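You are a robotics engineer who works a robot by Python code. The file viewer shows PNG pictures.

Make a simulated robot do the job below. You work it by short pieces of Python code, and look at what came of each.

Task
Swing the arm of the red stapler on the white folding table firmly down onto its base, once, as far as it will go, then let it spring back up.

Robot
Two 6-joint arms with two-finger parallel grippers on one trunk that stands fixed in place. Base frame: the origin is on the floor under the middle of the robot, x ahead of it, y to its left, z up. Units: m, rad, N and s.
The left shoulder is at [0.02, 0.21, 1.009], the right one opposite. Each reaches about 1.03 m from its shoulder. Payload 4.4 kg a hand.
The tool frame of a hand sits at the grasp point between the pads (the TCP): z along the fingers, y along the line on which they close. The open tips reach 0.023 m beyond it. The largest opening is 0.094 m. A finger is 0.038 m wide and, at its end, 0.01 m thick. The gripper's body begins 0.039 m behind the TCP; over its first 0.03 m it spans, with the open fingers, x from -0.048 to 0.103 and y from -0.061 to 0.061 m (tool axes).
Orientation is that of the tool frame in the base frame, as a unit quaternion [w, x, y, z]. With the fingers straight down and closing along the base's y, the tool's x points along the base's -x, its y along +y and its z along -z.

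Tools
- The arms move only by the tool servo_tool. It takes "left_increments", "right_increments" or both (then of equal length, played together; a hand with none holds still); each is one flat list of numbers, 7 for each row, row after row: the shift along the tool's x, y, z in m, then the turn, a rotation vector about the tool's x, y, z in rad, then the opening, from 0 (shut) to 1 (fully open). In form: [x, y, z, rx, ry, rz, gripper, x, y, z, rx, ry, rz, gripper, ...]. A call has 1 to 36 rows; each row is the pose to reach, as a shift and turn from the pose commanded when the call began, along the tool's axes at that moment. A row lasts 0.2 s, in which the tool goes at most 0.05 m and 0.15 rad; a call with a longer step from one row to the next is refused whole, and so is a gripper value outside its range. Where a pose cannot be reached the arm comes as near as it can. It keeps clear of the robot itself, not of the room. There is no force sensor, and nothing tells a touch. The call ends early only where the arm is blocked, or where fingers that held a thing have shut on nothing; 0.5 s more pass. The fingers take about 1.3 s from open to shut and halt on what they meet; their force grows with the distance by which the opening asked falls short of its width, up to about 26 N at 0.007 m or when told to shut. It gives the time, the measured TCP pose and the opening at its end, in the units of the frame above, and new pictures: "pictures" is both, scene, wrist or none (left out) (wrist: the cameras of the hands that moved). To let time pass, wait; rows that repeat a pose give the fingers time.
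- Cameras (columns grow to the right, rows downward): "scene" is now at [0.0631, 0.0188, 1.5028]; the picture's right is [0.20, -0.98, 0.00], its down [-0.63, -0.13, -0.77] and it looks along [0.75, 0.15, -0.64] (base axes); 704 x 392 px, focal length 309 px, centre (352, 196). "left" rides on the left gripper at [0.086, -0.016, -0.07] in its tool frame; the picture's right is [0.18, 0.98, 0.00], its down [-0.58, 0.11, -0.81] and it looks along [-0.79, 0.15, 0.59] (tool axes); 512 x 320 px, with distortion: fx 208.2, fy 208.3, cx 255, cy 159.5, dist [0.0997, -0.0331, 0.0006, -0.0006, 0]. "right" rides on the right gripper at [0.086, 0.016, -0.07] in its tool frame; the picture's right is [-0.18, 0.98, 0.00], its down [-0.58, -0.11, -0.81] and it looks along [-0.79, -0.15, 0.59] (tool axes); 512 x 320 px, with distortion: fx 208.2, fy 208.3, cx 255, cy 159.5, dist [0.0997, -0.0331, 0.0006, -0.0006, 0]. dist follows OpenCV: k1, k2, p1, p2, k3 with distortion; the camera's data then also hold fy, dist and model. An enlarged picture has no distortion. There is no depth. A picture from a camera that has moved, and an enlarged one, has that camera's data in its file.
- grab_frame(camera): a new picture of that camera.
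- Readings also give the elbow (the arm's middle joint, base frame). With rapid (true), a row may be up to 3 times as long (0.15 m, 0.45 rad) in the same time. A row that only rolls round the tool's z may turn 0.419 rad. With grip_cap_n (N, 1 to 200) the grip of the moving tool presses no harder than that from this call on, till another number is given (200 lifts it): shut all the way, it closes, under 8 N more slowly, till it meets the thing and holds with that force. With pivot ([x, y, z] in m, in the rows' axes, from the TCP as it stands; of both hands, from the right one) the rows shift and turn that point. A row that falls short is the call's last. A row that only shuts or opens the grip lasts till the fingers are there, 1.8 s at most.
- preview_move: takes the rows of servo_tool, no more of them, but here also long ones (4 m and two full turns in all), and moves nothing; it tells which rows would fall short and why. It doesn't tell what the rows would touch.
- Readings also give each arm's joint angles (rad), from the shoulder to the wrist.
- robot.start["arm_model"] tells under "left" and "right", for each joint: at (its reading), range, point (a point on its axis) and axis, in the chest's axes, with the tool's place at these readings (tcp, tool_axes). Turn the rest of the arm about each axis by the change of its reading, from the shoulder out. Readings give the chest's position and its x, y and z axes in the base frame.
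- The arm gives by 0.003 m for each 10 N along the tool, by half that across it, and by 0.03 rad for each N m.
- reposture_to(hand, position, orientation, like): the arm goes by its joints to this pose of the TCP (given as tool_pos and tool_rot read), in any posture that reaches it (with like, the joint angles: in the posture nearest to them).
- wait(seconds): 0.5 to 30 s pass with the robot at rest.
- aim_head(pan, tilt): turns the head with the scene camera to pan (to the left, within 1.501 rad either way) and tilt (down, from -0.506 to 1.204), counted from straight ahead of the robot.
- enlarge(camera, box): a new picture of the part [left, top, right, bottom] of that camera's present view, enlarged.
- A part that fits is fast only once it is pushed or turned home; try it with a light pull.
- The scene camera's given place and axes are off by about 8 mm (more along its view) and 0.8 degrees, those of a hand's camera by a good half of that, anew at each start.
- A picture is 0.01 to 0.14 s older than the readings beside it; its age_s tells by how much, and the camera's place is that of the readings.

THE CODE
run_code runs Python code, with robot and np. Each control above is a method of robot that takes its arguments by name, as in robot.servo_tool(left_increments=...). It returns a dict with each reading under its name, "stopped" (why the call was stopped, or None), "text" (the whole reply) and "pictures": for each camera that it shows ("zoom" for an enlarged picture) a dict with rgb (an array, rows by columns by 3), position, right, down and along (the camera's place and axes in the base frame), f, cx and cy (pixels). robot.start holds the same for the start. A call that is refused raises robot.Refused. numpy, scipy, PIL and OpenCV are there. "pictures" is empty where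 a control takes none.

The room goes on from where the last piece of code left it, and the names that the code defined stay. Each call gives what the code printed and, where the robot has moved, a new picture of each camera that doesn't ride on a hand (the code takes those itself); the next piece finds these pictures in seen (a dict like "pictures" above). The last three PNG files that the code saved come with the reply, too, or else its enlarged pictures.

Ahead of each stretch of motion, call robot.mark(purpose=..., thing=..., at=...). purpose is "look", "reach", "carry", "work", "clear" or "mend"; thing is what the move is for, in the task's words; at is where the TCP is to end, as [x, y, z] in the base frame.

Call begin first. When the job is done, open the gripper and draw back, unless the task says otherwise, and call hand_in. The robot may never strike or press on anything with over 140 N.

Request:
begin()

```text
The code runs in /workdir/runs/start0.
t: 0.0
left_tool_pos: [0.6189, 0.2633, 1.0159]
left_tool_rot: [0.001, 0.0, 1.0, 0.0]
left_finger_gap: 0.0939
left_joint angles: [-0.129, 0.525, 0.0, 1.766, -0.433, 0.942, 0.403]
left_elbow: [0.2896, 0.3079, 1.38]
right_tool_pos: [0.6349, -0.2835, 1.0138]
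right_tool_rot: [0.0, 0.0, 1.0, -0.001]
right_finger_gap: 0.0938
right_joint angles: [-0.091, 0.552, 0.0, 1.702, -0.428, 0.965, 0.351]
right_elbow: [0.2984, -0.317, 1.3719]
chest position: [-0.0011, 0.0002, 1.0078]
chest axes: [[1.0, 0.0, 0.0], [0.0, 1.0, 0.0], [0.0, 0.0, 1.0]]
head pan, tilt: [0.199, 0.696]
at 0 s; pictures: scene
```

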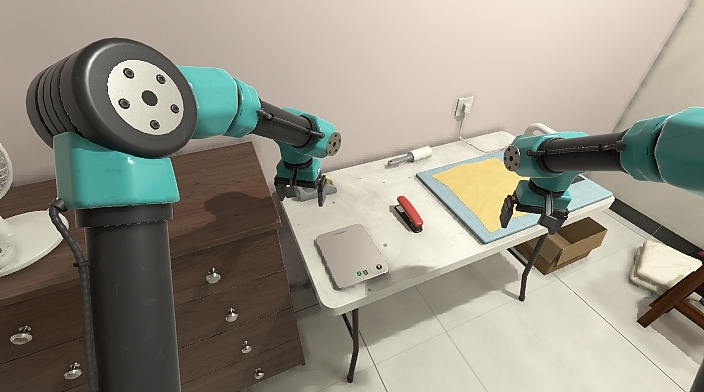

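```python
from PIL import Image
print(robot.start.keys())
z=robot.enlarge(camera="scene",box=[370,180,450,245])
Z=z['pictures']['zoom']
print({k:v for k,v in Z.items() if k!='rgb'},Z['rgb'].shape)
Image.fromarray(Z['rgb']).save('z.png')
L=robot.grab_frame(camera='left')['pictures']['left']
R=robot.grab_frame(camera='right')['pictures']['right']
Image.fromarray(L['rgb']).save('l.png');Image.fromarray(R['rgb']).save('r.png')
for P in (L,R,robot.start['pictures']['scene']): print({k:v for k,v in P.items() if k!='rgb'})
print(robot.start['arm_model'])
```

```text
dict_keys(['stopped', 'text', 't', 'left_tool_pos', 'left_tool_rot', 'left_finger_gap', 'left_joint angles', 'left_elbow', 'right_tool_pos', 'right_tool_rot', 'right_finger_gap', 'right_joint angles', 'right_elbow', 'chest position', 'chest axes', 'head pan, tilt', 'pictures', 'arm_model'])
{'position': array([0.0631, 0.0188, 1.5028]), 'right': array([ 0.198 , -0.9802,  0.    ]), 'down': array([-0.6292, -0.1271, -0.7668]), 'along': array([ 0.7516,  0.1518, -0.6419]), 'f': 1862.1, 'cx': 2.2, 'cy': 96.5, 'age_s': 0.017} (392, 704, 3)
{'position': array([0.532 , 0.2466, 1.086 ]), 'right': array([-1.829e-01,  9.831e-01,  8.000e-04]), 'down': array([0.5817, 0.1076, 0.8062]), 'along': array([ 0.7926,  0.1479, -0.5916]), 'f': 208.2, 'cx': 255.0, 'cy': 159.5, 'fy': 208.3, 'dist': array([ 0.0997, -0.0331,  0.0006, -0.0006,  0.    ]), 'model': 'radial', 'age_s': 0.029}
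{'position': array([ 0.5484, -0.2713,  1.0842]), 'right': array([ 0.1851,  0.9827, -0.002 ]), 'down': array([ 0.5814, -0.1079,  0.8065]), 'along': array([ 0.7923, -0.1505, -0.5913]), 'f': 208.2, 'cx': 255.0, 'cy': 159.5, 'fy': 208.3, 'dist': array([ 0.0997, -0.0331,  0.0006, -0.0006,  0.    ]), 'model': 'radial', 'age_s': 0.047}
{'position': array([0.0631, 0.0188, 1.5028]), 'right': array([ 0.198 , -0.9802,  0.    ]), 'down': array([-0.6292, -0.1271, -0.7668]), 'along': array([ 0.7516,  0.1518, -0.6419]), 'f': 308.8, 'cx': 352.0, 'cy': 196.0, 'age_s': 0.017}
{'left': {'at': [-0.12933, 0.52622, 0.0, 1.7668, -0.43371, 0.94248, 0.40317], 'range': [[-2.25147, 2.25147], [-1.46608, 2.05949], [0.0, 0.0], [0.03491, 2.56563], [-2.86234, 2.86234], [-2.00713, 2.00713], [-3.00197, 3.00197]], 'point': [[0.02, 0.1484, -0.1677], [0.02, 0.2096, 0.0], [0.0899, 0.2427, 0.1171], [0.2881, 0.3084, 0.3724], [0.4031, 0.2781, 0.3329], [0.6183, 0.263, 0.1849], [0.6183, 0.263, 0.1149]], 'axis': [[0.0, 0.3429, 0.9394], [0.129, 0.9315, -0.34], [0.0, 0.0, 0.0], [0.129, 0.9315, -0.34], [-0.7442, 0.3176, 0.5877], [0.3925, 0.9198, -0.0001], [-0.0001, 0.0001, 1.0]], 'slides': [False, False, False, False, False, False, False], 'tcp': [0.6183, 0.263, 0.0079], 'tool_axes': [[-1.0, 0.0002, -0.0001], [0.0002, 1.0, -0.0001], [0.0001, -0.0001, -1.0]]}, 'right': {'at': [-0.09093, 0.55135, 0.0, 1.70239, -0.42813, 0.96569, 0.35081], 'range': [[-2.25147, 2.25147], [-1.46608, 2.05949], [0.0, 0.0], [0.03491, 2.56563], [-2.86234, 2.86234], [-2.00713, 2.00713], [-3.00197, 3.00197]], 'point': [[0.02, -0.1484, -0.1677], [0.02, -0.2096, 0.0], [0.0932, -0.2443, 0.1145], [0.2987, -0.3149, 0.3627], [0.4161, -0.2902, 0.326], [0.6349, -0.2853, 0.1827], [0.6349, -0.2853, 0.1127]], 'axis': [[0.0, 0.3429, -0.9394], [-0.0908, 0.9355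, 0.3415], [0.0, 0.0, 0.0], [-0.0908, 0.9355, 0.3415], [0.7724, 0.2826, -0.5688], [-0.3436, 0.9391, 0.0], [0.0001, 0.0001, -1.0]], 'slides': [False, False, False, False, False, False, False], 'tcp': [0.6349, -0.2853, 0.0057], 'tool_axes': [[-1.0, 0.0001, -0.0001], [0.0001, 1.0, 0.0001], [0.0001, 0.0001, -1.0]]}}
at 0 s; pictures: z.png, l.png, r.png
```

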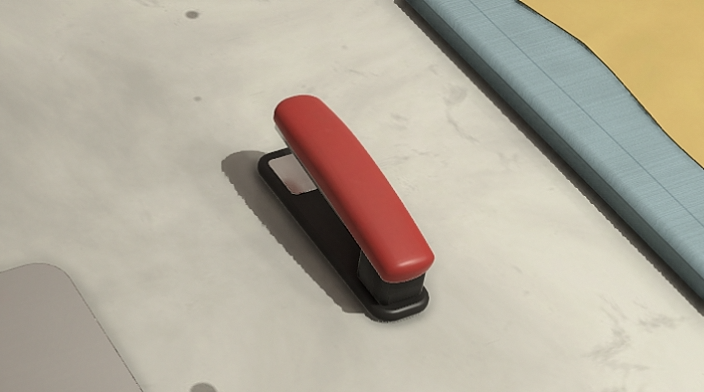

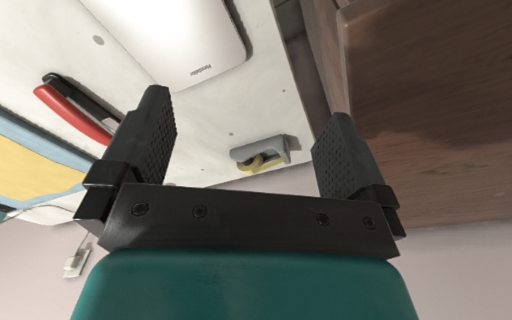

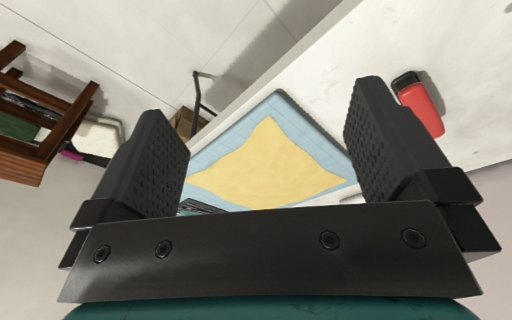

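```python
ZL=robot.enlarge(camera="left",box=[20,55,140,165])['pictures']['zoom']
ZR=robot.enlarge(camera="right",box=[370,55,470,150])['pictures']['zoom']
ZS=robot.enlarge(camera="scene",box=[380,188,440,240])['pictures']['zoom']
for n,P in (('zl',ZL),('zr',ZR),('zs',ZS)):
    print({k:v for k,v in P.items() if k!='rgb'},P['rgb'].shape)
    im=Image.fromarray(P['rgb']); im.resize((im.width*2,im.height*2),Image.LANCZOS).save(n+'.png')
```

```text
{'position': array([0.532 , 0.2466, 1.086 ]), 'right': array([-1.829e-01,  9.831e-01,  8.000e-04]), 'down': array([0.5817, 0.1076, 0.8062]), 'along': array([ 0.7926,  0.1479, -0.5916]), 'f': 631.0, 'cx': 746.8, 'cy': 303.8, 'age_s': 0.029} (320, 512, 3)
{'position': array([ 0.5484, -0.2713,  1.0842]), 'right': array([ 0.1851,  0.9827, -0.002 ]), 'down': array([ 0.5814, -0.1079,  0.8065]), 'along': array([ 0.7923, -0.1505, -0.5913]), 'f': 728.9, 'cx': -291.6, 'cy': 351.4, 'age_s': 0.047} (320, 512, 3)
{'position': array([0.0631, 0.0188, 1.5028]), 'right': array([ 0.198 , -0.9802,  0.    ]), 'down': array([-0.6292, -0.1271, -0.7668]), 'along': array([ 0.7516,  0.1518, -0.6419]), 'f': 2327.6, 'cx': -85.2, 'cy': 60.3, 'age_s': 0.017} (392, 704, 3)
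at 0 s; pictures: zl.png, zr.png, zs.png
```

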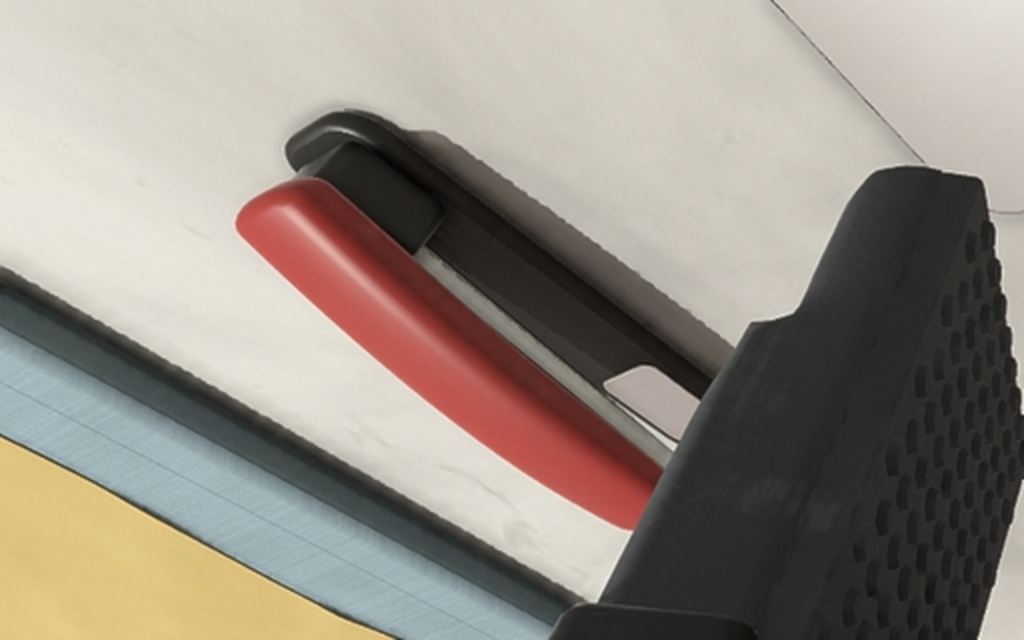

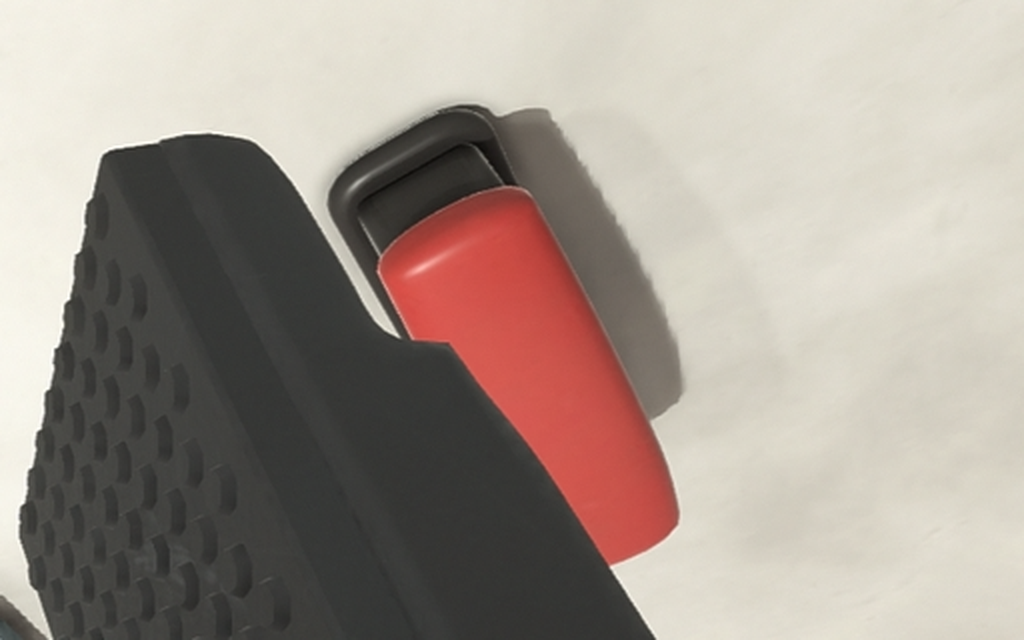

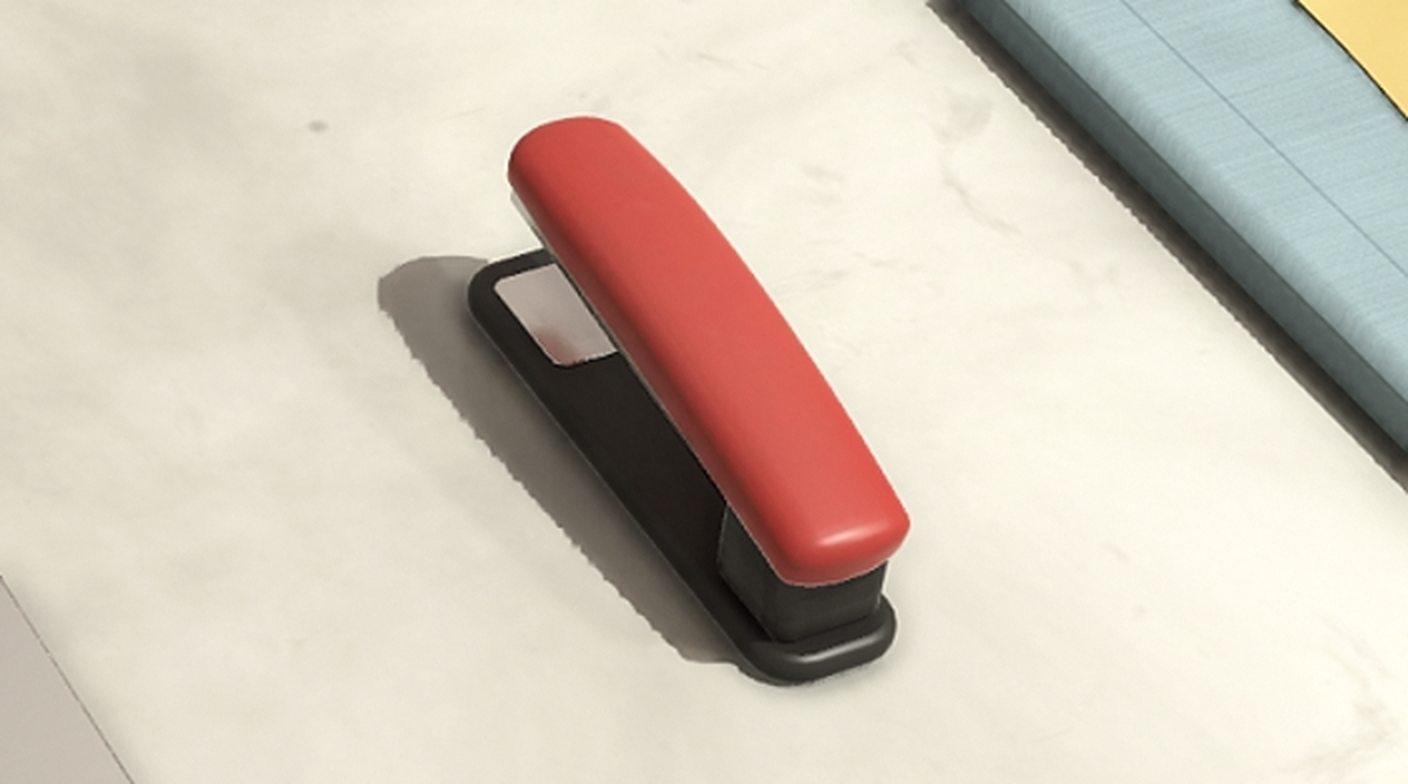

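```python
np.set_printoptions(precision=4,suppress=True)
def ray(P,u,v,s=2):
    u=(u+.5)/s-.5;v=(v+.5)/s-.5
    d=P['along']+P['right']*(u-P['cx'])/P['f']+P['down']*(v-P['cy'])/P['f']
    return np.array(P['position']),d/np.linalg.norm(d)
def tri(*rs):
    A=sum(np.eye(3)-np.outer(d,d) for o,d in rs);b=sum((np.eye(3)-np.outer(d,d))@o for o,d in rs)
    p=np.linalg.solve(A,b);return p,[round(float(np.linalg.norm(np.cross(p-o,d))),4) for o,d in rs]
def atz(r,z):
    o,d=r;return o+d*(z-o[2])/d[2]
def proj(P,p,s=2):
    q=np.array(p)-P['position'];w=q@P['along']
    return (np.stack([P['cx']+P['f']*(q@P['right'])/w,P['cy']+P['f']*(q@P['down'])/w],-1)+.5)*s-.5
print('anvil RL',tri(ray(ZS,560,366),ray(ZL,646,364)))
print('red RL',tri(ray(ZS,795,584),ray(ZL,318,178),ray(ZR,522,188)))
print('red RR',tri(ray(ZS,908,525),ray(ZL,237,222),ray(ZR,379,265)))
print('post RL',tri(ray(ZS,785,641),ray(ZL,348,143),ray(ZR,470,143)))
print('post RL',tri(ray(ZL,348,143),ray(ZR,470,143)))
print('post FL',tri(ray(ZS,720,567),ray(ZL,444,212)))
print('red FL',tri(ray(ZS,512,155),ray(ZR,678,520)))
```

```text
anvil RL (array([0.8885, 0.0093, 0.7527]), [0.0009, 0.0009])
red RL (array([ 0.8085, -0.0458,  0.7707]), [0.0011, 0.0012, 0.0006])
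red RR (array([ 0.8259, -0.072 ,  0.7743]), [0.0023, 0.0019, 0.0027])
post RL (array([ 0.8104, -0.0478,  0.7502]), [0.001, 0.0021, 0.0017])
post RL (array([ 0.8104, -0.0484,  0.7504]), [0.0018, 0.0018])
post FL (array([ 0.8324, -0.0317,  0.7504]), [0.0017, 0.0017])
red FL (array([0.9153, 0.0268, 0.7931]), [0.001, 0.001])
at 0 s; pictures: none, as the robot has not moved
```

```python
for n,uv,z in [('anvil FL',(494,283),.7527),('anvil RL',(560,366),.7527),('anvil front edge',(555,264),.7527),('anvil rear edge',(618,351),.7527),('base left edge a',(480,330),.745),('base left edge b',(735,660),.745),('base front',(520,255),.749),('post RR',(878,612),.7505),('post RL',(785,641),.7505)]:
    print(n,atz(ray(ZS,*uv),z))
print('anvil RR',atz(ray(ZL,604,385),.7527),atz(ray(ZL,646,364),.7527))
print('post RR',atz(ray(ZR,357,208),.7505),atz(ray(ZR,470,143),.7505))
a=np.radians(35.5);U=np.array([np.cos(a),np.sin(a),0]);V=np.array([-np.sin(a),np.cos(a),0]);O=np.array([0.8165,-0.0585,0])
def onplane(r,v):
    o,d=r;t=(v-(o-O)@V)/(d@V);p=o+t*d;return np.array([(p-O)@U,v,p[2]])
def loc(p): return np.array([(p-O)@U,(p-O)@V,p[2]])
for p in ([0.8885, 0.0093, 0.7527],[0.8085,-0.0458,0.7707],[0.8259,-0.072,0.7743],[0.8104,-0.0478,0.7502],[0.8324,-0.0317,0.7504],[0.9153,0.0268,0.7931]): print(loc(np.array(p)))
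print('far silhouette ZL')
for uv in [(240,235),(330,320),(400,380),(480,442),(560,495),(625,528)]: print(onplane(ray(ZL,*uv),-0.011))
print('far silhouette ZS')
for uv in [(905,510),(830,385),(760,285),(690,195),(625,128)]: print(onplane(ray(ZS,*uv),-0.012))
print('lower red edge ZL')
for uv in [(330,182),(415,255),(540,365),(662,468)]: print(onplane(ray(ZL,*uv),0.016))
print('lower magazine edge ZL')
for uv in [(427,247),(540,343),(600,388),(672,450)]: print(onplane(ray(ZL,*uv),0.010))
print('front tip',onplane(ray(ZS,570,117),0),onplane(ray(ZR,630,560),0))
```

```text
anvil FL [0.9135 0.0273 0.7527]
anvil RL [0.8872 0.0094 0.7527]
anvil front edge [0.9233 0.0135 0.7527]
anvil rear edge [ 0.8952 -0.0037  0.7527]
base left edge a [0.9046 0.0292 0.745 ]
base left edge b [ 0.807  -0.0366  0.745 ]
base front [0.9292 0.0221 0.749 ]
post RR [ 0.8227 -0.0668  0.7505]
post RL [ 0.8096 -0.0468  0.7505]
anvil RR [ 0.9034 -0.0095  0.7527] [0.8898 0.0089 0.7527]
post RR [ 0.8234 -0.0712  0.7505] [ 0.8081 -0.0493  0.7505]
[0.098  0.0134 0.7527]
[0.0009 0.015  0.7707]
[-0.0002 -0.0164  0.7743]
[0.0012 0.0123 0.7502]
[0.0285 0.0126 0.7504]
[0.13   0.0121 0.7931]
far silhouette ZL
[ 0.0014 -0.011   0.7837]
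[ 0.0289 -0.011   0.7914]
[ 0.051 -0.011  0.796]
[ 0.0774 -0.011   0.7996]
[ 0.1048 -0.011   0.8006]
[ 0.1276 -0.011   0.798 ]
far silhouette ZS
[ 0.0002 -0.012   0.7819]
[ 0.0322 -0.012   0.792 ]
[ 0.0619 -0.012   0.7976]
[ 0.0921 -0.012   0.8007]
[ 0.1202 -0.012   0.7993]
lower red edge ZL
[0.0042 0.016  0.7711]
[0.0294 0.016  0.7748]
[0.0712 0.016  0.7818]
[0.1175 0.016  0.7881]
lower magazine edge ZL
[0.0317 0.01   0.765 ]
[0.0698 0.01   0.77  ]
[0.0912 0.01   0.7709]
[0.1202 0.01   0.7749]
front tip [0.1258 0.     0.8025] [0.2137 0.     0.75  ]
at 0 s; pictures: none, as the robot has not moved
```

```python
from scipy.spatial.transform import Rotation as Rot
def Q(q): return Rot.from_quat([q[1],q[2],q[3],q[0]])
p0=np.array(robot.start['left_tool_pos']);R0=Q(robot.start['left_tool_rot'])
for uv,yy in [((980,178),-.047),((1022,400),-.047),((880,170),-.057),((750,323),-.066)]:
    o,d=ray(ZL,*uv);o=R0.inv().apply(o-p0);d=R0.inv().apply(d);print(uv,o+d*(yy-o[1])/d[1])
def ori(head,tilt): return Rot.from_euler('z',head,degrees=True)*Rot.from_euler('y',-tilt,degrees=True)*Rot.from_matrix(np.diag([-1.,1,-1]))
def rows(pc,Rc,poses):
    out=[]
    for p,Rr,g in poses: out+=list(Rc.inv().apply(p-pc))+list((Rc.inv()*Rr).as_rotvec())+[g]
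    return [float(x) for x in out]
C=O+0.107*U+0.002*V
print(C)
for tilt in (22,26,30,34):
    R1=ori(-12,tilt)
    r=robot.preview_move(left_increments=rows(p0,R0,[(C+[-.005,0,.87],R1,0),(C+[-.005,0,.826],R1,0),(C+[.005,0,.78],R1,0)]))
    w=C+[.005,0,.78]-R1.apply([0,0,.177]);print(tilt,np.linalg.norm(w-[.019,.21,1.008]),r['text'])
ZF=robot.enlarge(camera="left",box=[90,70,200,190])['pictures']['zoom']
ZG=robot.enlarge(camera="scene",box=[485,175,585,245])['pictures']['zoom']
def save(P,n,s=2):
    im=Image.fromarray(P['rgb']); im.resize((im.width*s,im.height*s),Image.LANCZOS).save(n+'.png')
save(ZF,'zf');save(ZG,'zg')
```

```text
(980, 178) [ 0.0169 -0.047   0.0207]
(1022, 400) [-0.0106 -0.047   0.0224]
(880, 170) [ 0.0125 -0.057   0.0254]
(750, 323) [ 0.0038 -0.066   0.0136]
[0.9024 0.0053 0.    ]
22 0.847849405984177 every row is in reach
26 0.8369962686931789 every row is in reach
30 0.8266314305515056 every row is in reach
34 0.8168249059791771 every row is in reach
at 0 s; pictures: scene, zf.png, zg.png
```

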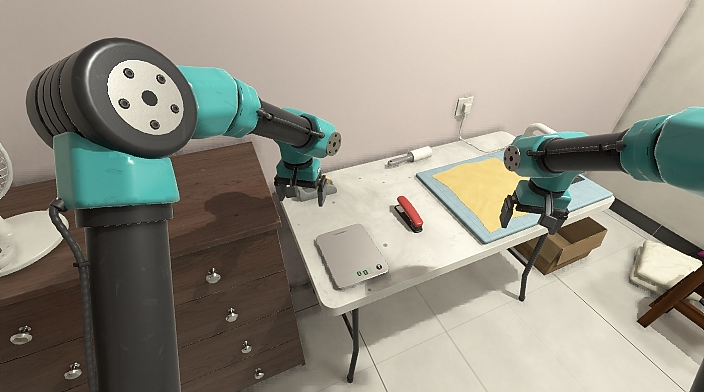

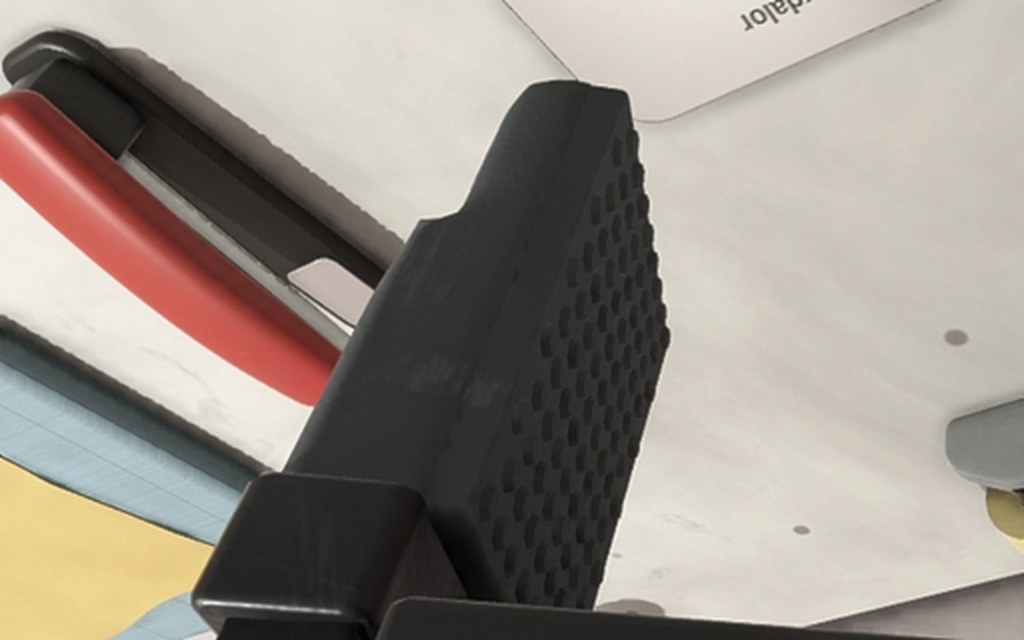

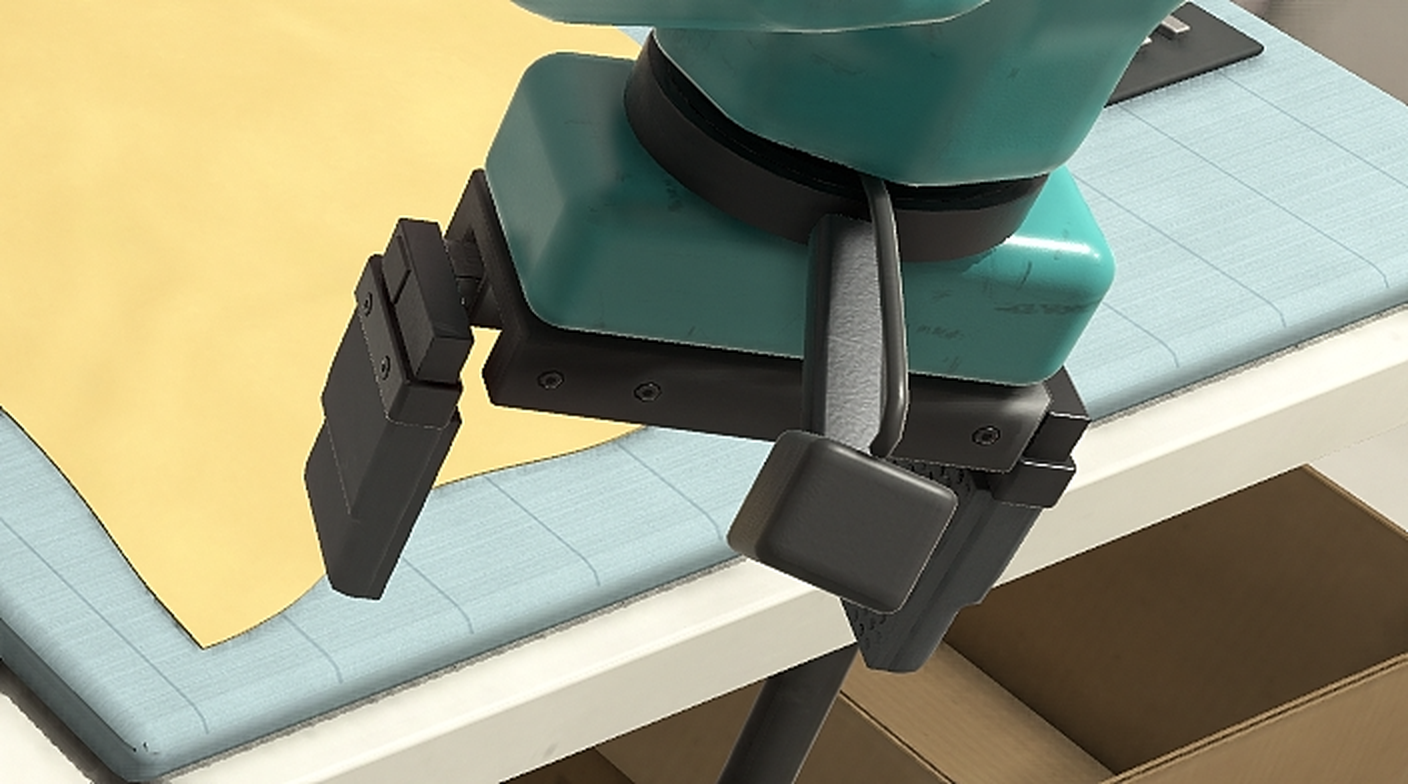

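```python
from scipy.spatial.transform import Slerp
R1=ori(-12,30);H=C+[0,0,.855]
sl=Slerp([0,1],Rot.concatenate([R0,R1]))
N=15;poses=[];c1=H+[-.02,.02,.10]
for i in range(1,N+1):
    t=i/N;s=t*t*(3-2*t)
    p=(1-s)**2*p0+2*s*(1-s)*c1+s*s*H
    poses.append((p,sl(min(1,s*1.1)),max(0,1-i/9)))
print(max(np.linalg.norm(poses[i][0]-poses[i-1][0]) for i in range(1,N)))
rw=rows(p0,R0,poses);print(robot.preview_move(left_increments=rw)['text'])
robot.mark(purpose='reach',thing='arm of the red stapler',at=[float(x) for x in H])
r=robot.servo_tool(left_increments=rw,pictures='both');print(r['text'])
W1=r['pictures']['left'];save(W1,'w1')
Z1=robot.enlarge(camera="scene",box=[360,165,450,240])['pictures']['zoom'];save(Z1,'z1')
```

```text
0.04923066027889178
every row is in reach
t: 3.5
left_tool_pos: [0.9016, 0.0034, 0.8546]
left_tool_rot: [0.257, 0.1, 0.961, -0.028]
left_finger_gap: 0.0
left_joint angles: [-0.286, 1.309, 0.0, 0.876, -0.627, 0.597, 0.45]
left_elbow: [0.4627, 0.1176, 1.1288]
right_tool_pos: [0.6349, -0.2835, 1.0138]
right_tool_rot: [0.0, 0.0, 1.0, -0.001]
right_finger_gap: 0.0938
right_joint angles: [-0.091, 0.552, 0.0, 1.702, -0.428, 0.965, 0.351]
right_elbow: [0.2984, -0.317, 1.3719]
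left joints allow a turn about the tool's z of: [3.316, -2.443]
chest position: [-0.0011, 0.0002, 1.0078]
chest axes: [[1.0, 0.0, 0.0], [0.0, 1.0, 0.0], [0.0, 0.0, 1.0]]
head pan, tilt: [0.199, 0.696]
at 3 s; pictures: scene, w1.png, z1.png
```

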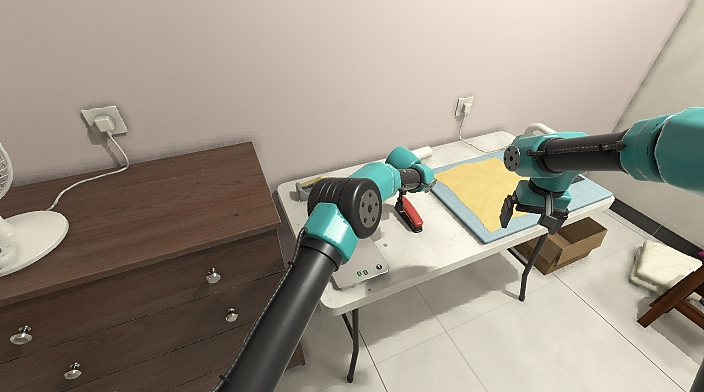

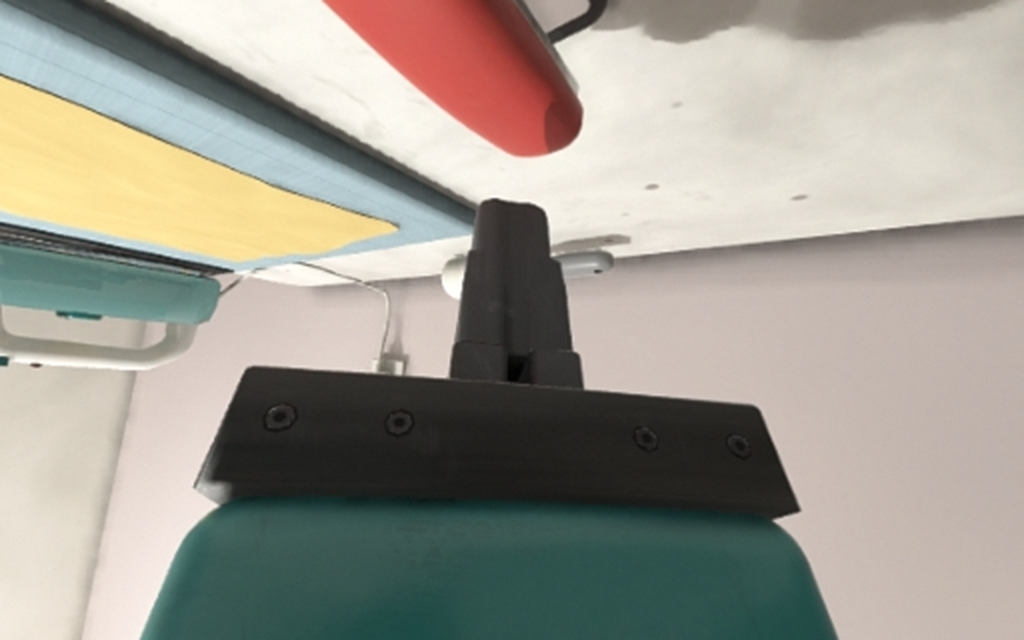

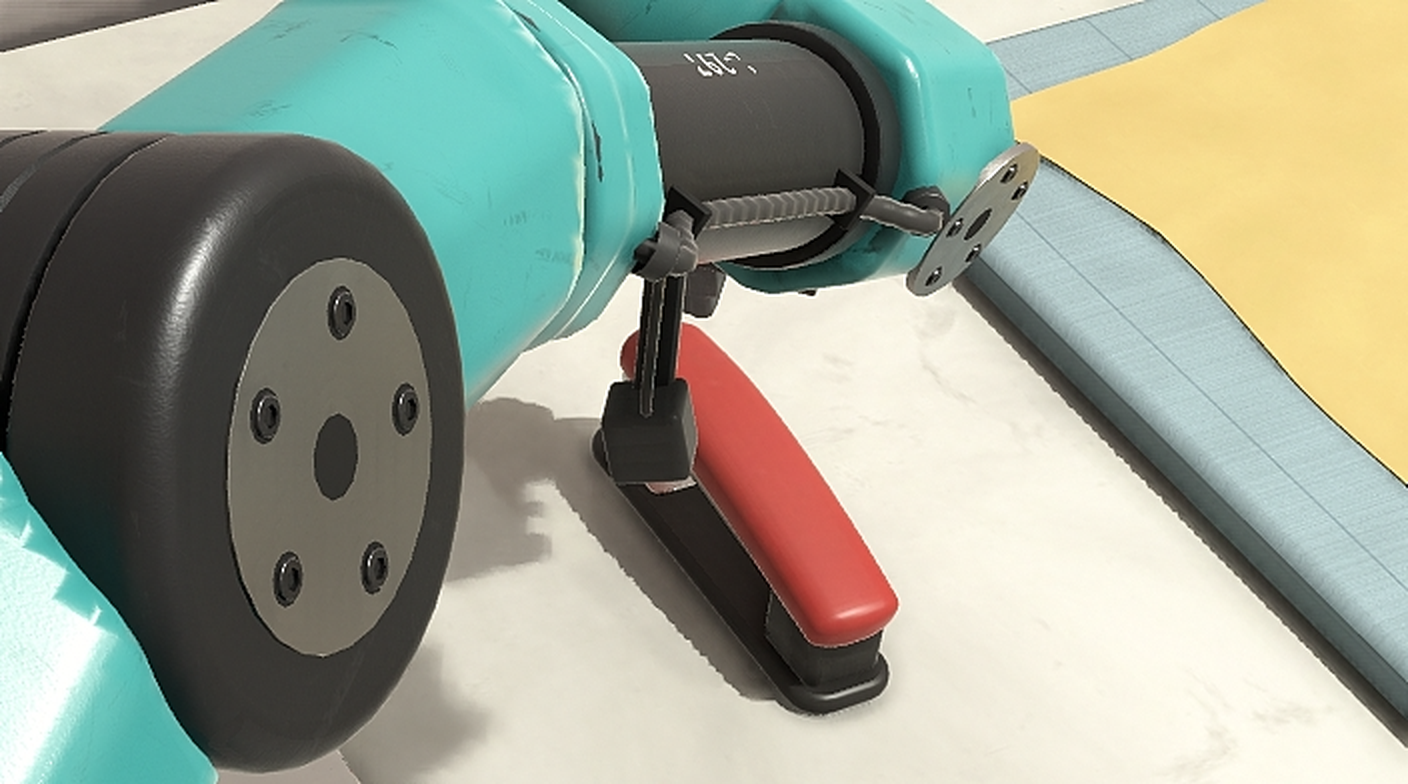

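```python
from PIL import ImageDraw
pc=np.array(r['left_tool_pos']);Rc=Q(r['left_tool_rot'])
A=robot.enlarge(camera="left",box=[150,0,350,125])['pictures']['zoom']
B=robot.enlarge(camera="right",box=[380,65,490,175])['pictures']['zoom']
def W(u,v,z): return O+u*U+v*V+[0,0,z]
for P,n in ((A,'a'),(B,'b'),(Z1,'c')):
    im=Image.fromarray(P['rgb']);im=im.resize((im.width*2,im.height*2),Image.LANCZOS);d=ImageDraw.Draw(im)
    def dot(p,c):
        x,y=proj(P,p);d.ellipse([x-3,y-3,x+3,y+3],fill=c)
    for y in (-.01,0,.01):
        t=pc+Rc.apply([.014,y,.023]);dot(t,'lime');dot([t[0],t[1],.801],'yellow')
    for u,z in ((.06,.798),(.08,.8),(.1,.801),(.12,.8),(.13,.797)):
        dot(W(u,0,z),'blue');dot(W(u,.016,z-.012),'cyan');dot(W(u,-.012,z-.001),'cyan')
    dot([.9145,.0273,.7527],'magenta')
    im.save(n+'.png')
print(loc(pc+Rc.apply([.014,0,.023])))
```

```text
[0.1047 0.0014 0.8277]
at 3 s; pictures: a.png, b.png, c.png
```

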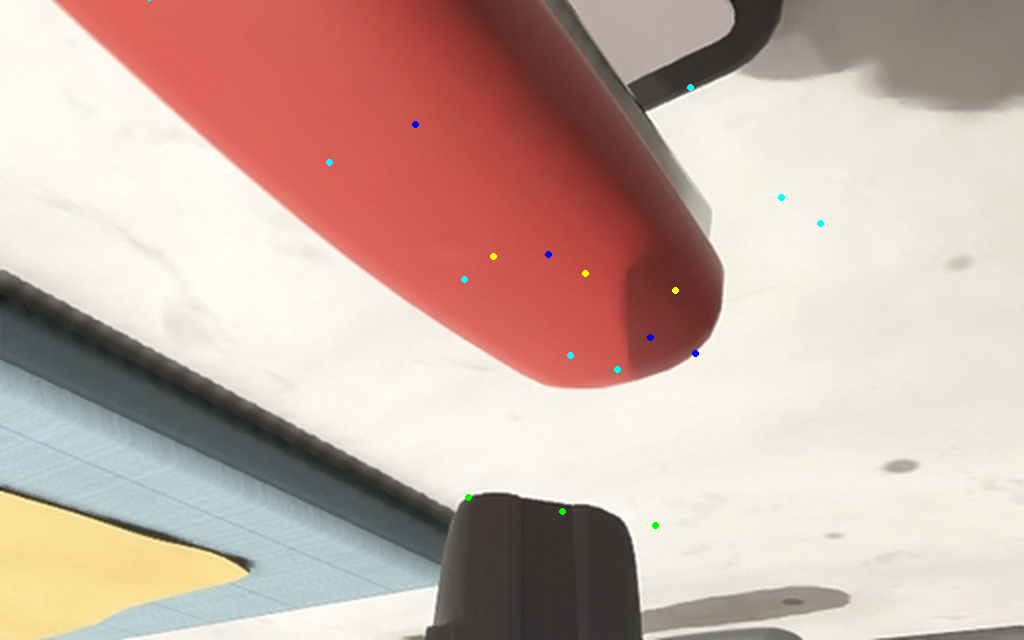

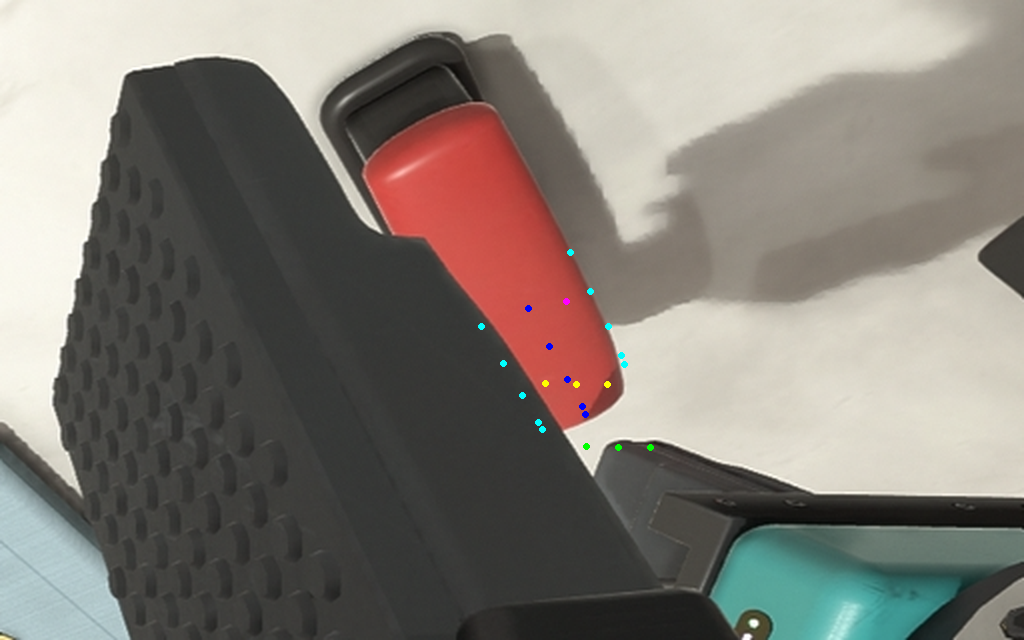

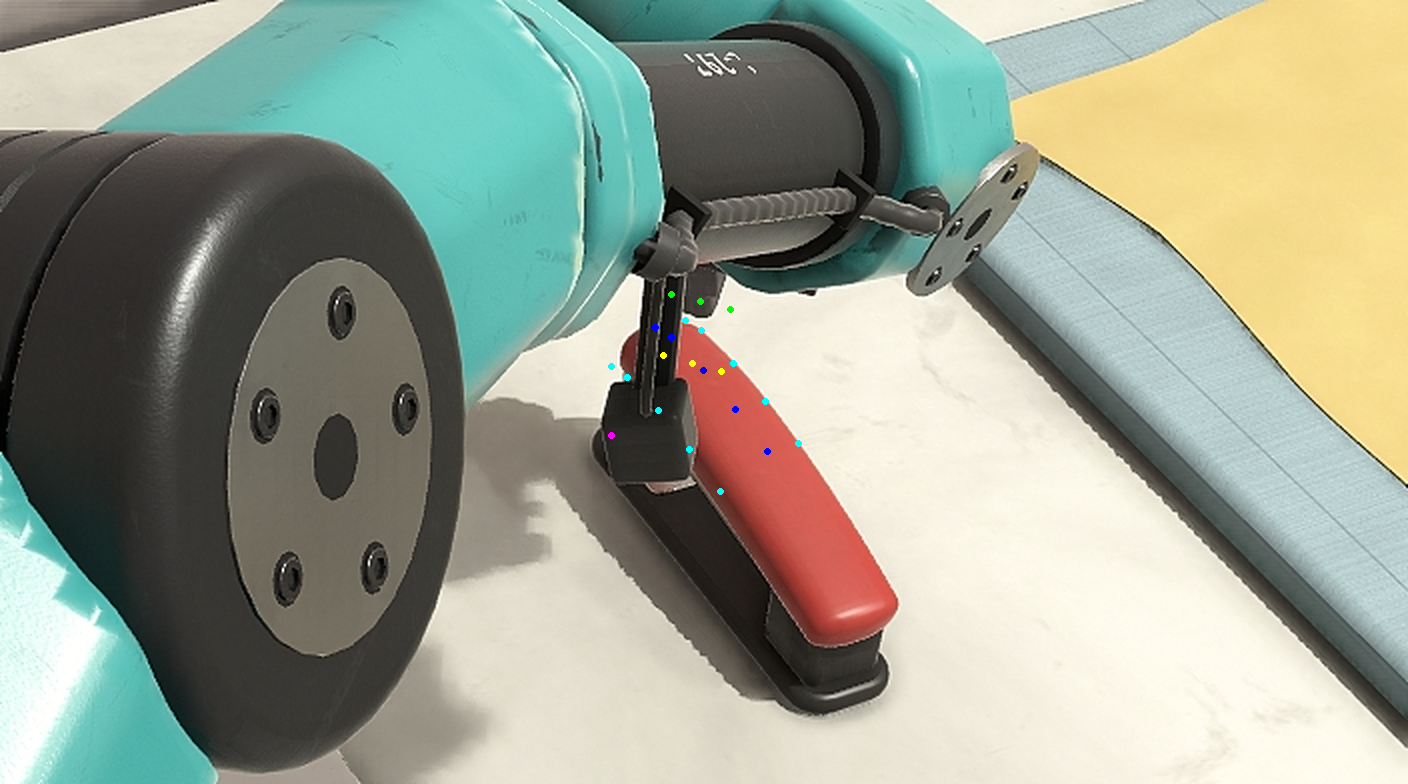

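```python
from scipy.optimize import least_squares
cams={'S':[ZS,Z1,Z],'L':[ZL,A,ZF],'R':[ZR,B]}
def adj(P,x):
    M=np.stack([P['right'],P['down'],P['along']],1);M2=M@Rot.from_rotvec(x[3:]).as_matrix()
    return dict(P,position=P['position']+M@x[:3],right=M2[:,0],down=M2[:,1],along=M2[:,2])
obs={'anvRL':[('S',ZS,560,366),('L',ZL,646,364)],
'anvFL':[('S',ZS,496,281),('L',A,733,32)],
'redRL':[('S',ZS,795,584),('L',ZL,318,178),('R',ZR,522,188)],
'postRL':[('S',ZS,785,641),('L',ZL,348,143),('R',ZR,470,143)],
'postFL':[('S',ZS,720,567),('L',ZL,444,212)],
'dot1':[('S',ZS,318,126),('L',A,958,262)],
'dot2':[('S',Z,383,29),('L',A,901,465)],
'magFL':[('S',ZS,512,200),('L',A,712,212)]}
names=list(obs);P0=[tri(*[ray(P,u,v) for c,P,u,v in obs[n]]) for n in names]
for n,p in zip(names,P0): print(n,p,loc(p[0]))
ix={'S':0,'L':6,'R':12}
def res(x):
    out=[]
    for k,n in enumerate(names):
        p=x[18+3*k:21+3*k]
        for c,P,u,v in obs[n]:
            o,d=ray(adj(P,x[ix[c]:ix[c]+6]),u,v);out+=list(np.cross(p-o,d)/.001)
    o,d=ray(adj(A,x[6:12]),548,501);out+=list(np.cross(pc+Rc.apply([.014,0,.023])-o,d)/.0007)
    o,d=ray(adj(Z1,x[0:6]),711,317);out+=list(np.cross(pc+Rc.apply([.014,-.008,.023])-o,d)/.0012)
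    out+=list(x[0:3]/.006)+list(x[3:6]/.009)+list(x[6:9]/.003)+list(x[9:12]/.005)+list(x[12:15]/.003)+list(x[15:18]/.005)
    return np.array(out)
s=least_squares(res,np.concatenate([np.zeros(18)]+[p[0] for p in P0]));x=s.x
print(s.cost,x[:18])
for k,n in enumerate(names): print(n,loc(x[18+3*k:21+3*k]))
Aa=adj(A,x[6:12]);ZSa=adj(ZS,x[:6]);ZRa=adj(ZR,x[12:18])
for uv in [(100,45),(300,230),(450,330),(540,382)]: print('far sil',onplane(ray(Aa,*uv),-.013))
print('front',onplane(ray(Aa,665,368),-.004))
```

```text
anvRL (array([0.8885, 0.0093, 0.7527]), [0.0009, 0.0009]) [0.098  0.0134 0.7527]
anvFL (array([1.0796, 0.0287, 0.6076]), [0.0005, 0.0005]) [ 0.2648 -0.0818  0.6076]
redRL (array([ 0.8085, -0.0458,  0.7707]), [0.0011, 0.0012, 0.0006]) [0.0009 0.015  0.7707]
postRL (array([ 0.8104, -0.0478,  0.7502]), [0.001, 0.0021, 0.0017]) [0.0012 0.0123 0.7502]
postFL (array([ 0.8324, -0.0317,  0.7504]), [0.0017, 0.0017]) [0.0285 0.0126 0.7504]
dot1 (array([1.008 , 0.077 , 0.7202]), [0.0037, 0.0037]) [ 0.2346 -0.0009  0.7202]
dot2 (array([1.0837, 0.0889, 0.7305]), [0.0048, 0.0048]) [ 0.3031 -0.0351  0.7305]
magFL (array([0.9189, 0.0215, 0.7776]), [0.0045, 0.0045]) [0.1299 0.0057 0.7776]
4.982029358242876 [-0.0009 -0.0004  0.0009  0.0032  0.0056  0.0045  0.0019  0.0019 -0.0034
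 -0.     -0.0012 -0.0005 -0.0015  0.0019  0.0021 -0.0029 -0.0029  0.0011]
anvRL [0.101  0.0058 0.7499]
anvFL [ 0.1525 -0.0095  0.7298]
redRL [0.0014 0.0102 0.7711]
postRL [0.0018 0.0075 0.7505]
postFL [0.0295 0.0069 0.7494]
dot1 [0.2174 0.0055 0.7363]
dot2 [ 0.2967 -0.0341  0.737 ]
magFL [0.1328 0.0022 0.7765]
far sil [ 0.0572 -0.013   0.8026]
far sil [ 0.0795 -0.013   0.8061]
far sil [ 0.1016 -0.013   0.8054]
far sil [ 0.1183 -0.013   0.8037]
front [ 0.1332 -0.004   0.797 ]
at 3 s; pictures: none, as the robot has not moved
```

```python
fw=np.array([np.cos(np.radians(-12)),np.sin(np.radians(-12)),0])
pts=[W(.106,-.002,.848),W(.107,-.005,.839),W(.107,-.005,.831),W(.1077,-.005,.825),W(.1092,-.005,.819),W(.1105,-.005,.813),W(.1114,-.005,.808)+.0005*fw,W(.112,-.005,.804)+.001*fw,W(.112,-.005,.8005)+.0017*fw,W(.112,-.005,.798)+.0023*fw]
robot.mark(purpose='work',thing='arm of the red stapler',at=[float(v) for v in pts[-1]])
r2=robot.servo_tool(left_increments=rows(pc,Rc,[(p,Rc,0) for p in pts]),pictures='both');print(r2['stopped'],r2['text'])
cmd=pts[-1];print('cmd',cmd,'err',np.array(r2['left_tool_pos'])-cmd)
A2=robot.enlarge(camera="left",box=[150,0,350,125])['pictures']['zoom'];save(A2,'a2')
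Z2=robot.enlarge(camera="scene",box=[360,165,450,240])['pictures']['zoom'];save(Z2,'z2')
save(r2['pictures']['left'],'w2')
```

```text
None t: 5.7
left_tool_pos: [0.9104, 0.0047, 0.8122]
left_tool_rot: [0.257, 0.099, 0.961, -0.029]
left_finger_gap: 0.0
left_joint angles: [-0.267, 1.401, 0.0, 0.771, -0.6, 0.597, 0.408]
left_elbow: [0.4711, 0.1059, 1.0897]
right_tool_pos: [0.6344, -0.2835, 1.0142]
right_tool_rot: [0.0, 0.0, 1.0, -0.001]
right_finger_gap: 0.0938
right_joint angles: [-0.091, 0.552, 0.0, 1.702, -0.428, 0.965, 0.351]
right_elbow: [0.2984, -0.317, 1.3719]
left joints allow a turn about the tool's z of: [3.316, -2.618]
chest position: [-0.0016, 0.0002, 1.0078]
chest axes: [[1.0, 0.0, 0.0006], [0.0, 1.0, 0.0], [-0.0006, 0.0, 1.0]]
head pan, tilt: [0.199, 0.696]
cmd [0.9128 0.002  0.798 ] err [-0.0024  0.0027  0.0142]
at 6 s; pictures: scene, a2.png, z2.png, w2.png
```

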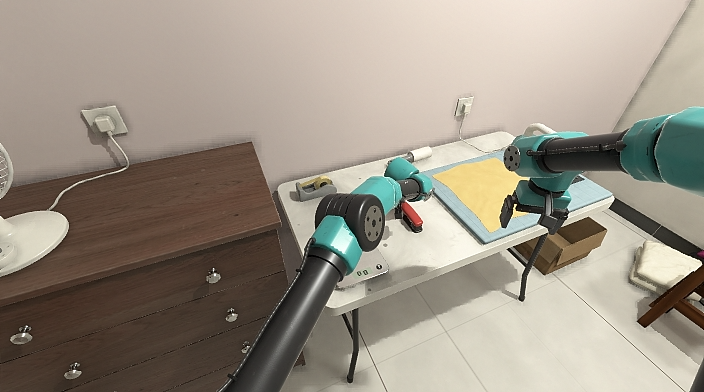

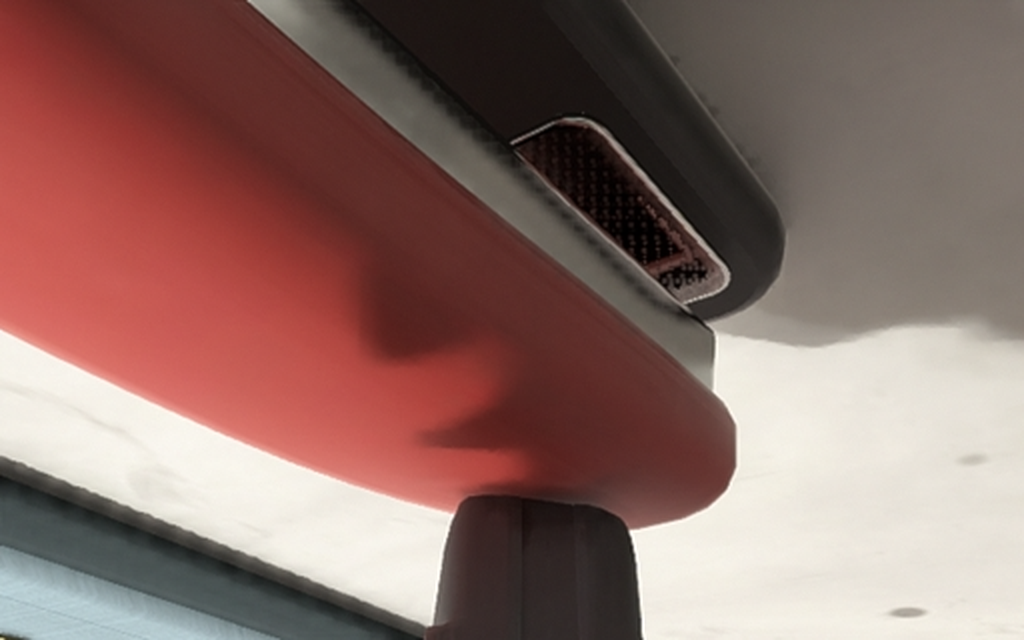

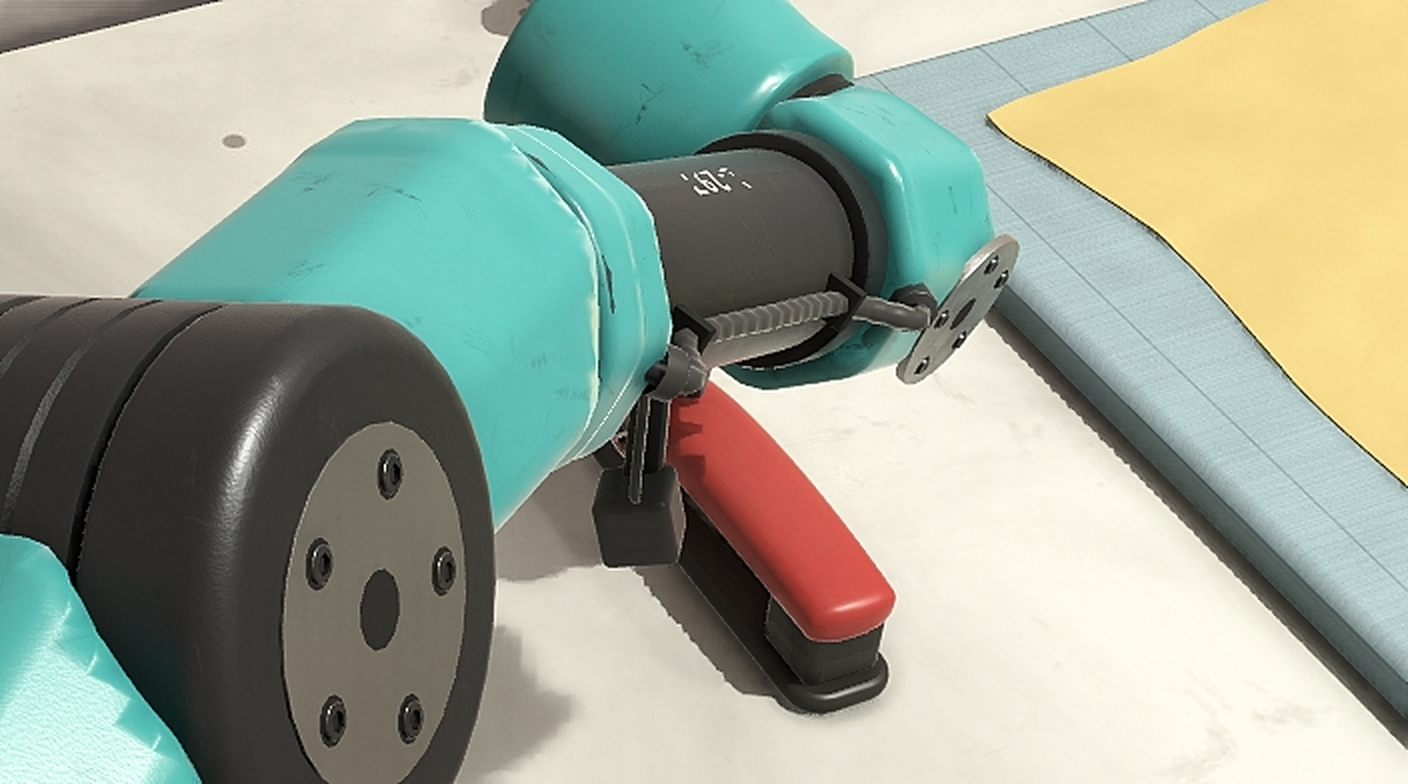

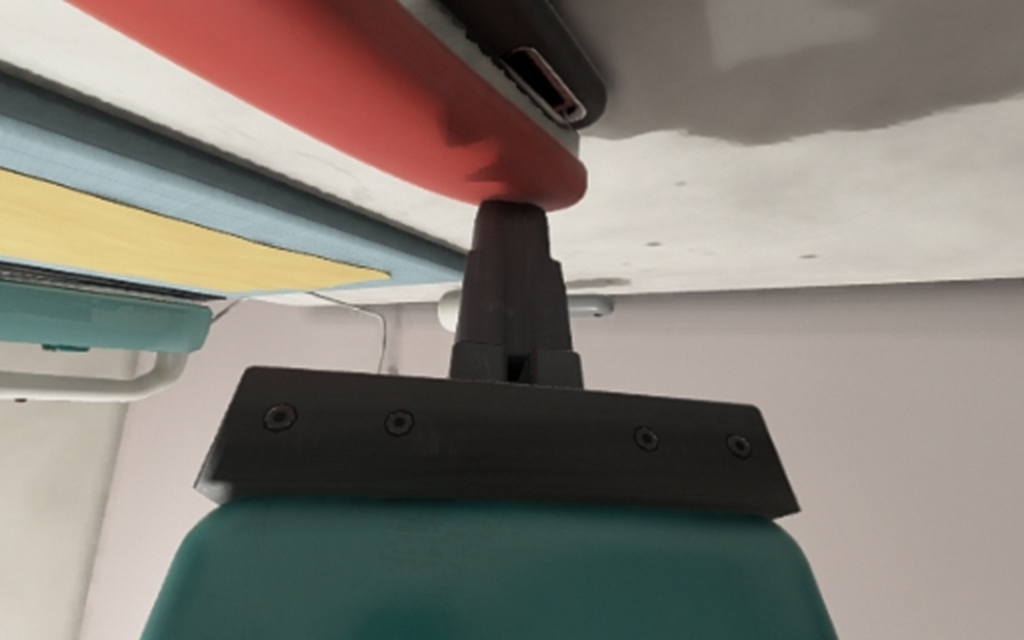

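```python
A2a=adj(A2,x[6:12])
p,e=tri(ray(Aa,733,25),ray(A2a,729,280));print('anvFL',loc(p),e)
p,e=tri(ray(Aa,901,465),ray(A2a,907,612));print('dot2',loc(p),e)
p,e=tri(ray(Aa,958,262),ray(A2a,971,459));print('dot1',loc(p),e)
p,e=tri(ray(adj(ZL,x[6:12]),646,364),ray(A2a,578,117));print('anvRL',loc(p),e)
for v in (0,.002,.004,.006):
    print(v,'mag now',onplane(ray(A2a,714,332),v),onplane(ray(A2a,520,158),v),onplane(ray(A2a,350,5),v),'before',onplane(ray(Aa,712,210),v),onplane(ray(Aa,570,5),v))
for v in (.004,.006,.008,.010):
    print(v,'red now',onplane(ray(A2a,700,378),v),onplane(ray(A2a,250,2),v),'before',onplane(ray(Aa,700,228),v),onplane(ray(Aa,545,2),v))
A3=robot.enlarge(camera="left",box=[240,15,320,85])['pictures']['zoom'];save(A3,'a3')
B2=robot.enlarge(camera="right",box=[380,65,490,175])['pictures']['zoom'];save(B2,'b2')
print(Rc.inv().apply(np.array(r2['left_tool_pos'])-cmd))
def fk(q):
    m=robot.start['arm_model']['left'];p=np.array(m['tcp'])
    for j in range(6,-1,-1):
        ax=np.array(m['axis'][j]);o=np.array(m['point'][j]);p=o+Rot.from_rotvec(ax*(q[j]-m['at'][j])).apply(p-o)
    return p
for rr in (r,r2): print(fk(rr['left_joint angles'])+rr['chest position'],rr['left_tool_pos'])
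```

```text
anvFL [0.1329 0.0034 0.7499] [0.0008, 0.0008]
dot2 [ 0.2865 -0.0297  0.7422] [0.0007, 0.0007]
dot1 [0.2085 0.0092 0.7425] [0.0007, 0.0007]
anvRL [0.1015 0.0045 0.7495] [0.0008, 0.0008]
0 mag now [0.1375 0.     0.7532] [0.0985 0.     0.7551] [0.0761 0.     0.7561] before [0.1353 0.     0.7742] [0.102  0.     0.7698]
0.002 mag now [0.1342 0.002  0.7555] [0.0964 0.002  0.7573] [0.0747 0.002  0.7583] before [0.1322 0.002  0.7769] [0.0998 0.002  0.7726]
0.004 mag now [0.131  0.004  0.7578] [0.0943 0.004  0.7595] [0.0732 0.004  0.7605] before [0.129  0.004  0.7796] [0.0975 0.004  0.7754]
0.006 mag now [0.1277 0.006  0.76  ] [0.0922 0.006  0.7617] [0.0717 0.006  0.7627] before [0.1258 0.006  0.7823] [0.0952 0.006  0.7782]
0.004 red now [0.1287 0.004  0.7647] [0.0647 0.004  0.7671] before [0.1265 0.004  0.7835] [0.0936 0.004  0.7782]
0.006 red now [0.1256 0.006  0.7667] [0.0635 0.006  0.769 ] before [0.1234 0.006  0.7861] [0.0914 0.006  0.7809]
0.008 red now [0.1224 0.008  0.7688] [0.0623 0.008  0.771 ] before [0.1203 0.008  0.7887] [0.0892 0.008  0.7837]
0.01 red now [0.1192 0.01   0.7708] [0.0611 0.01   0.773 ] before [0.1172 0.01   0.7913] [0.0871 0.01   0.7864]
[-0.0045  0.0021 -0.0138]
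[0.9012 0.0055 0.8537] [0.9016, 0.0034, 0.8546]
[0.9102 0.0048 0.8115] [0.9104, 0.0047, 0.8122]
at 6 s; pictures: a3.png, b2.png
```

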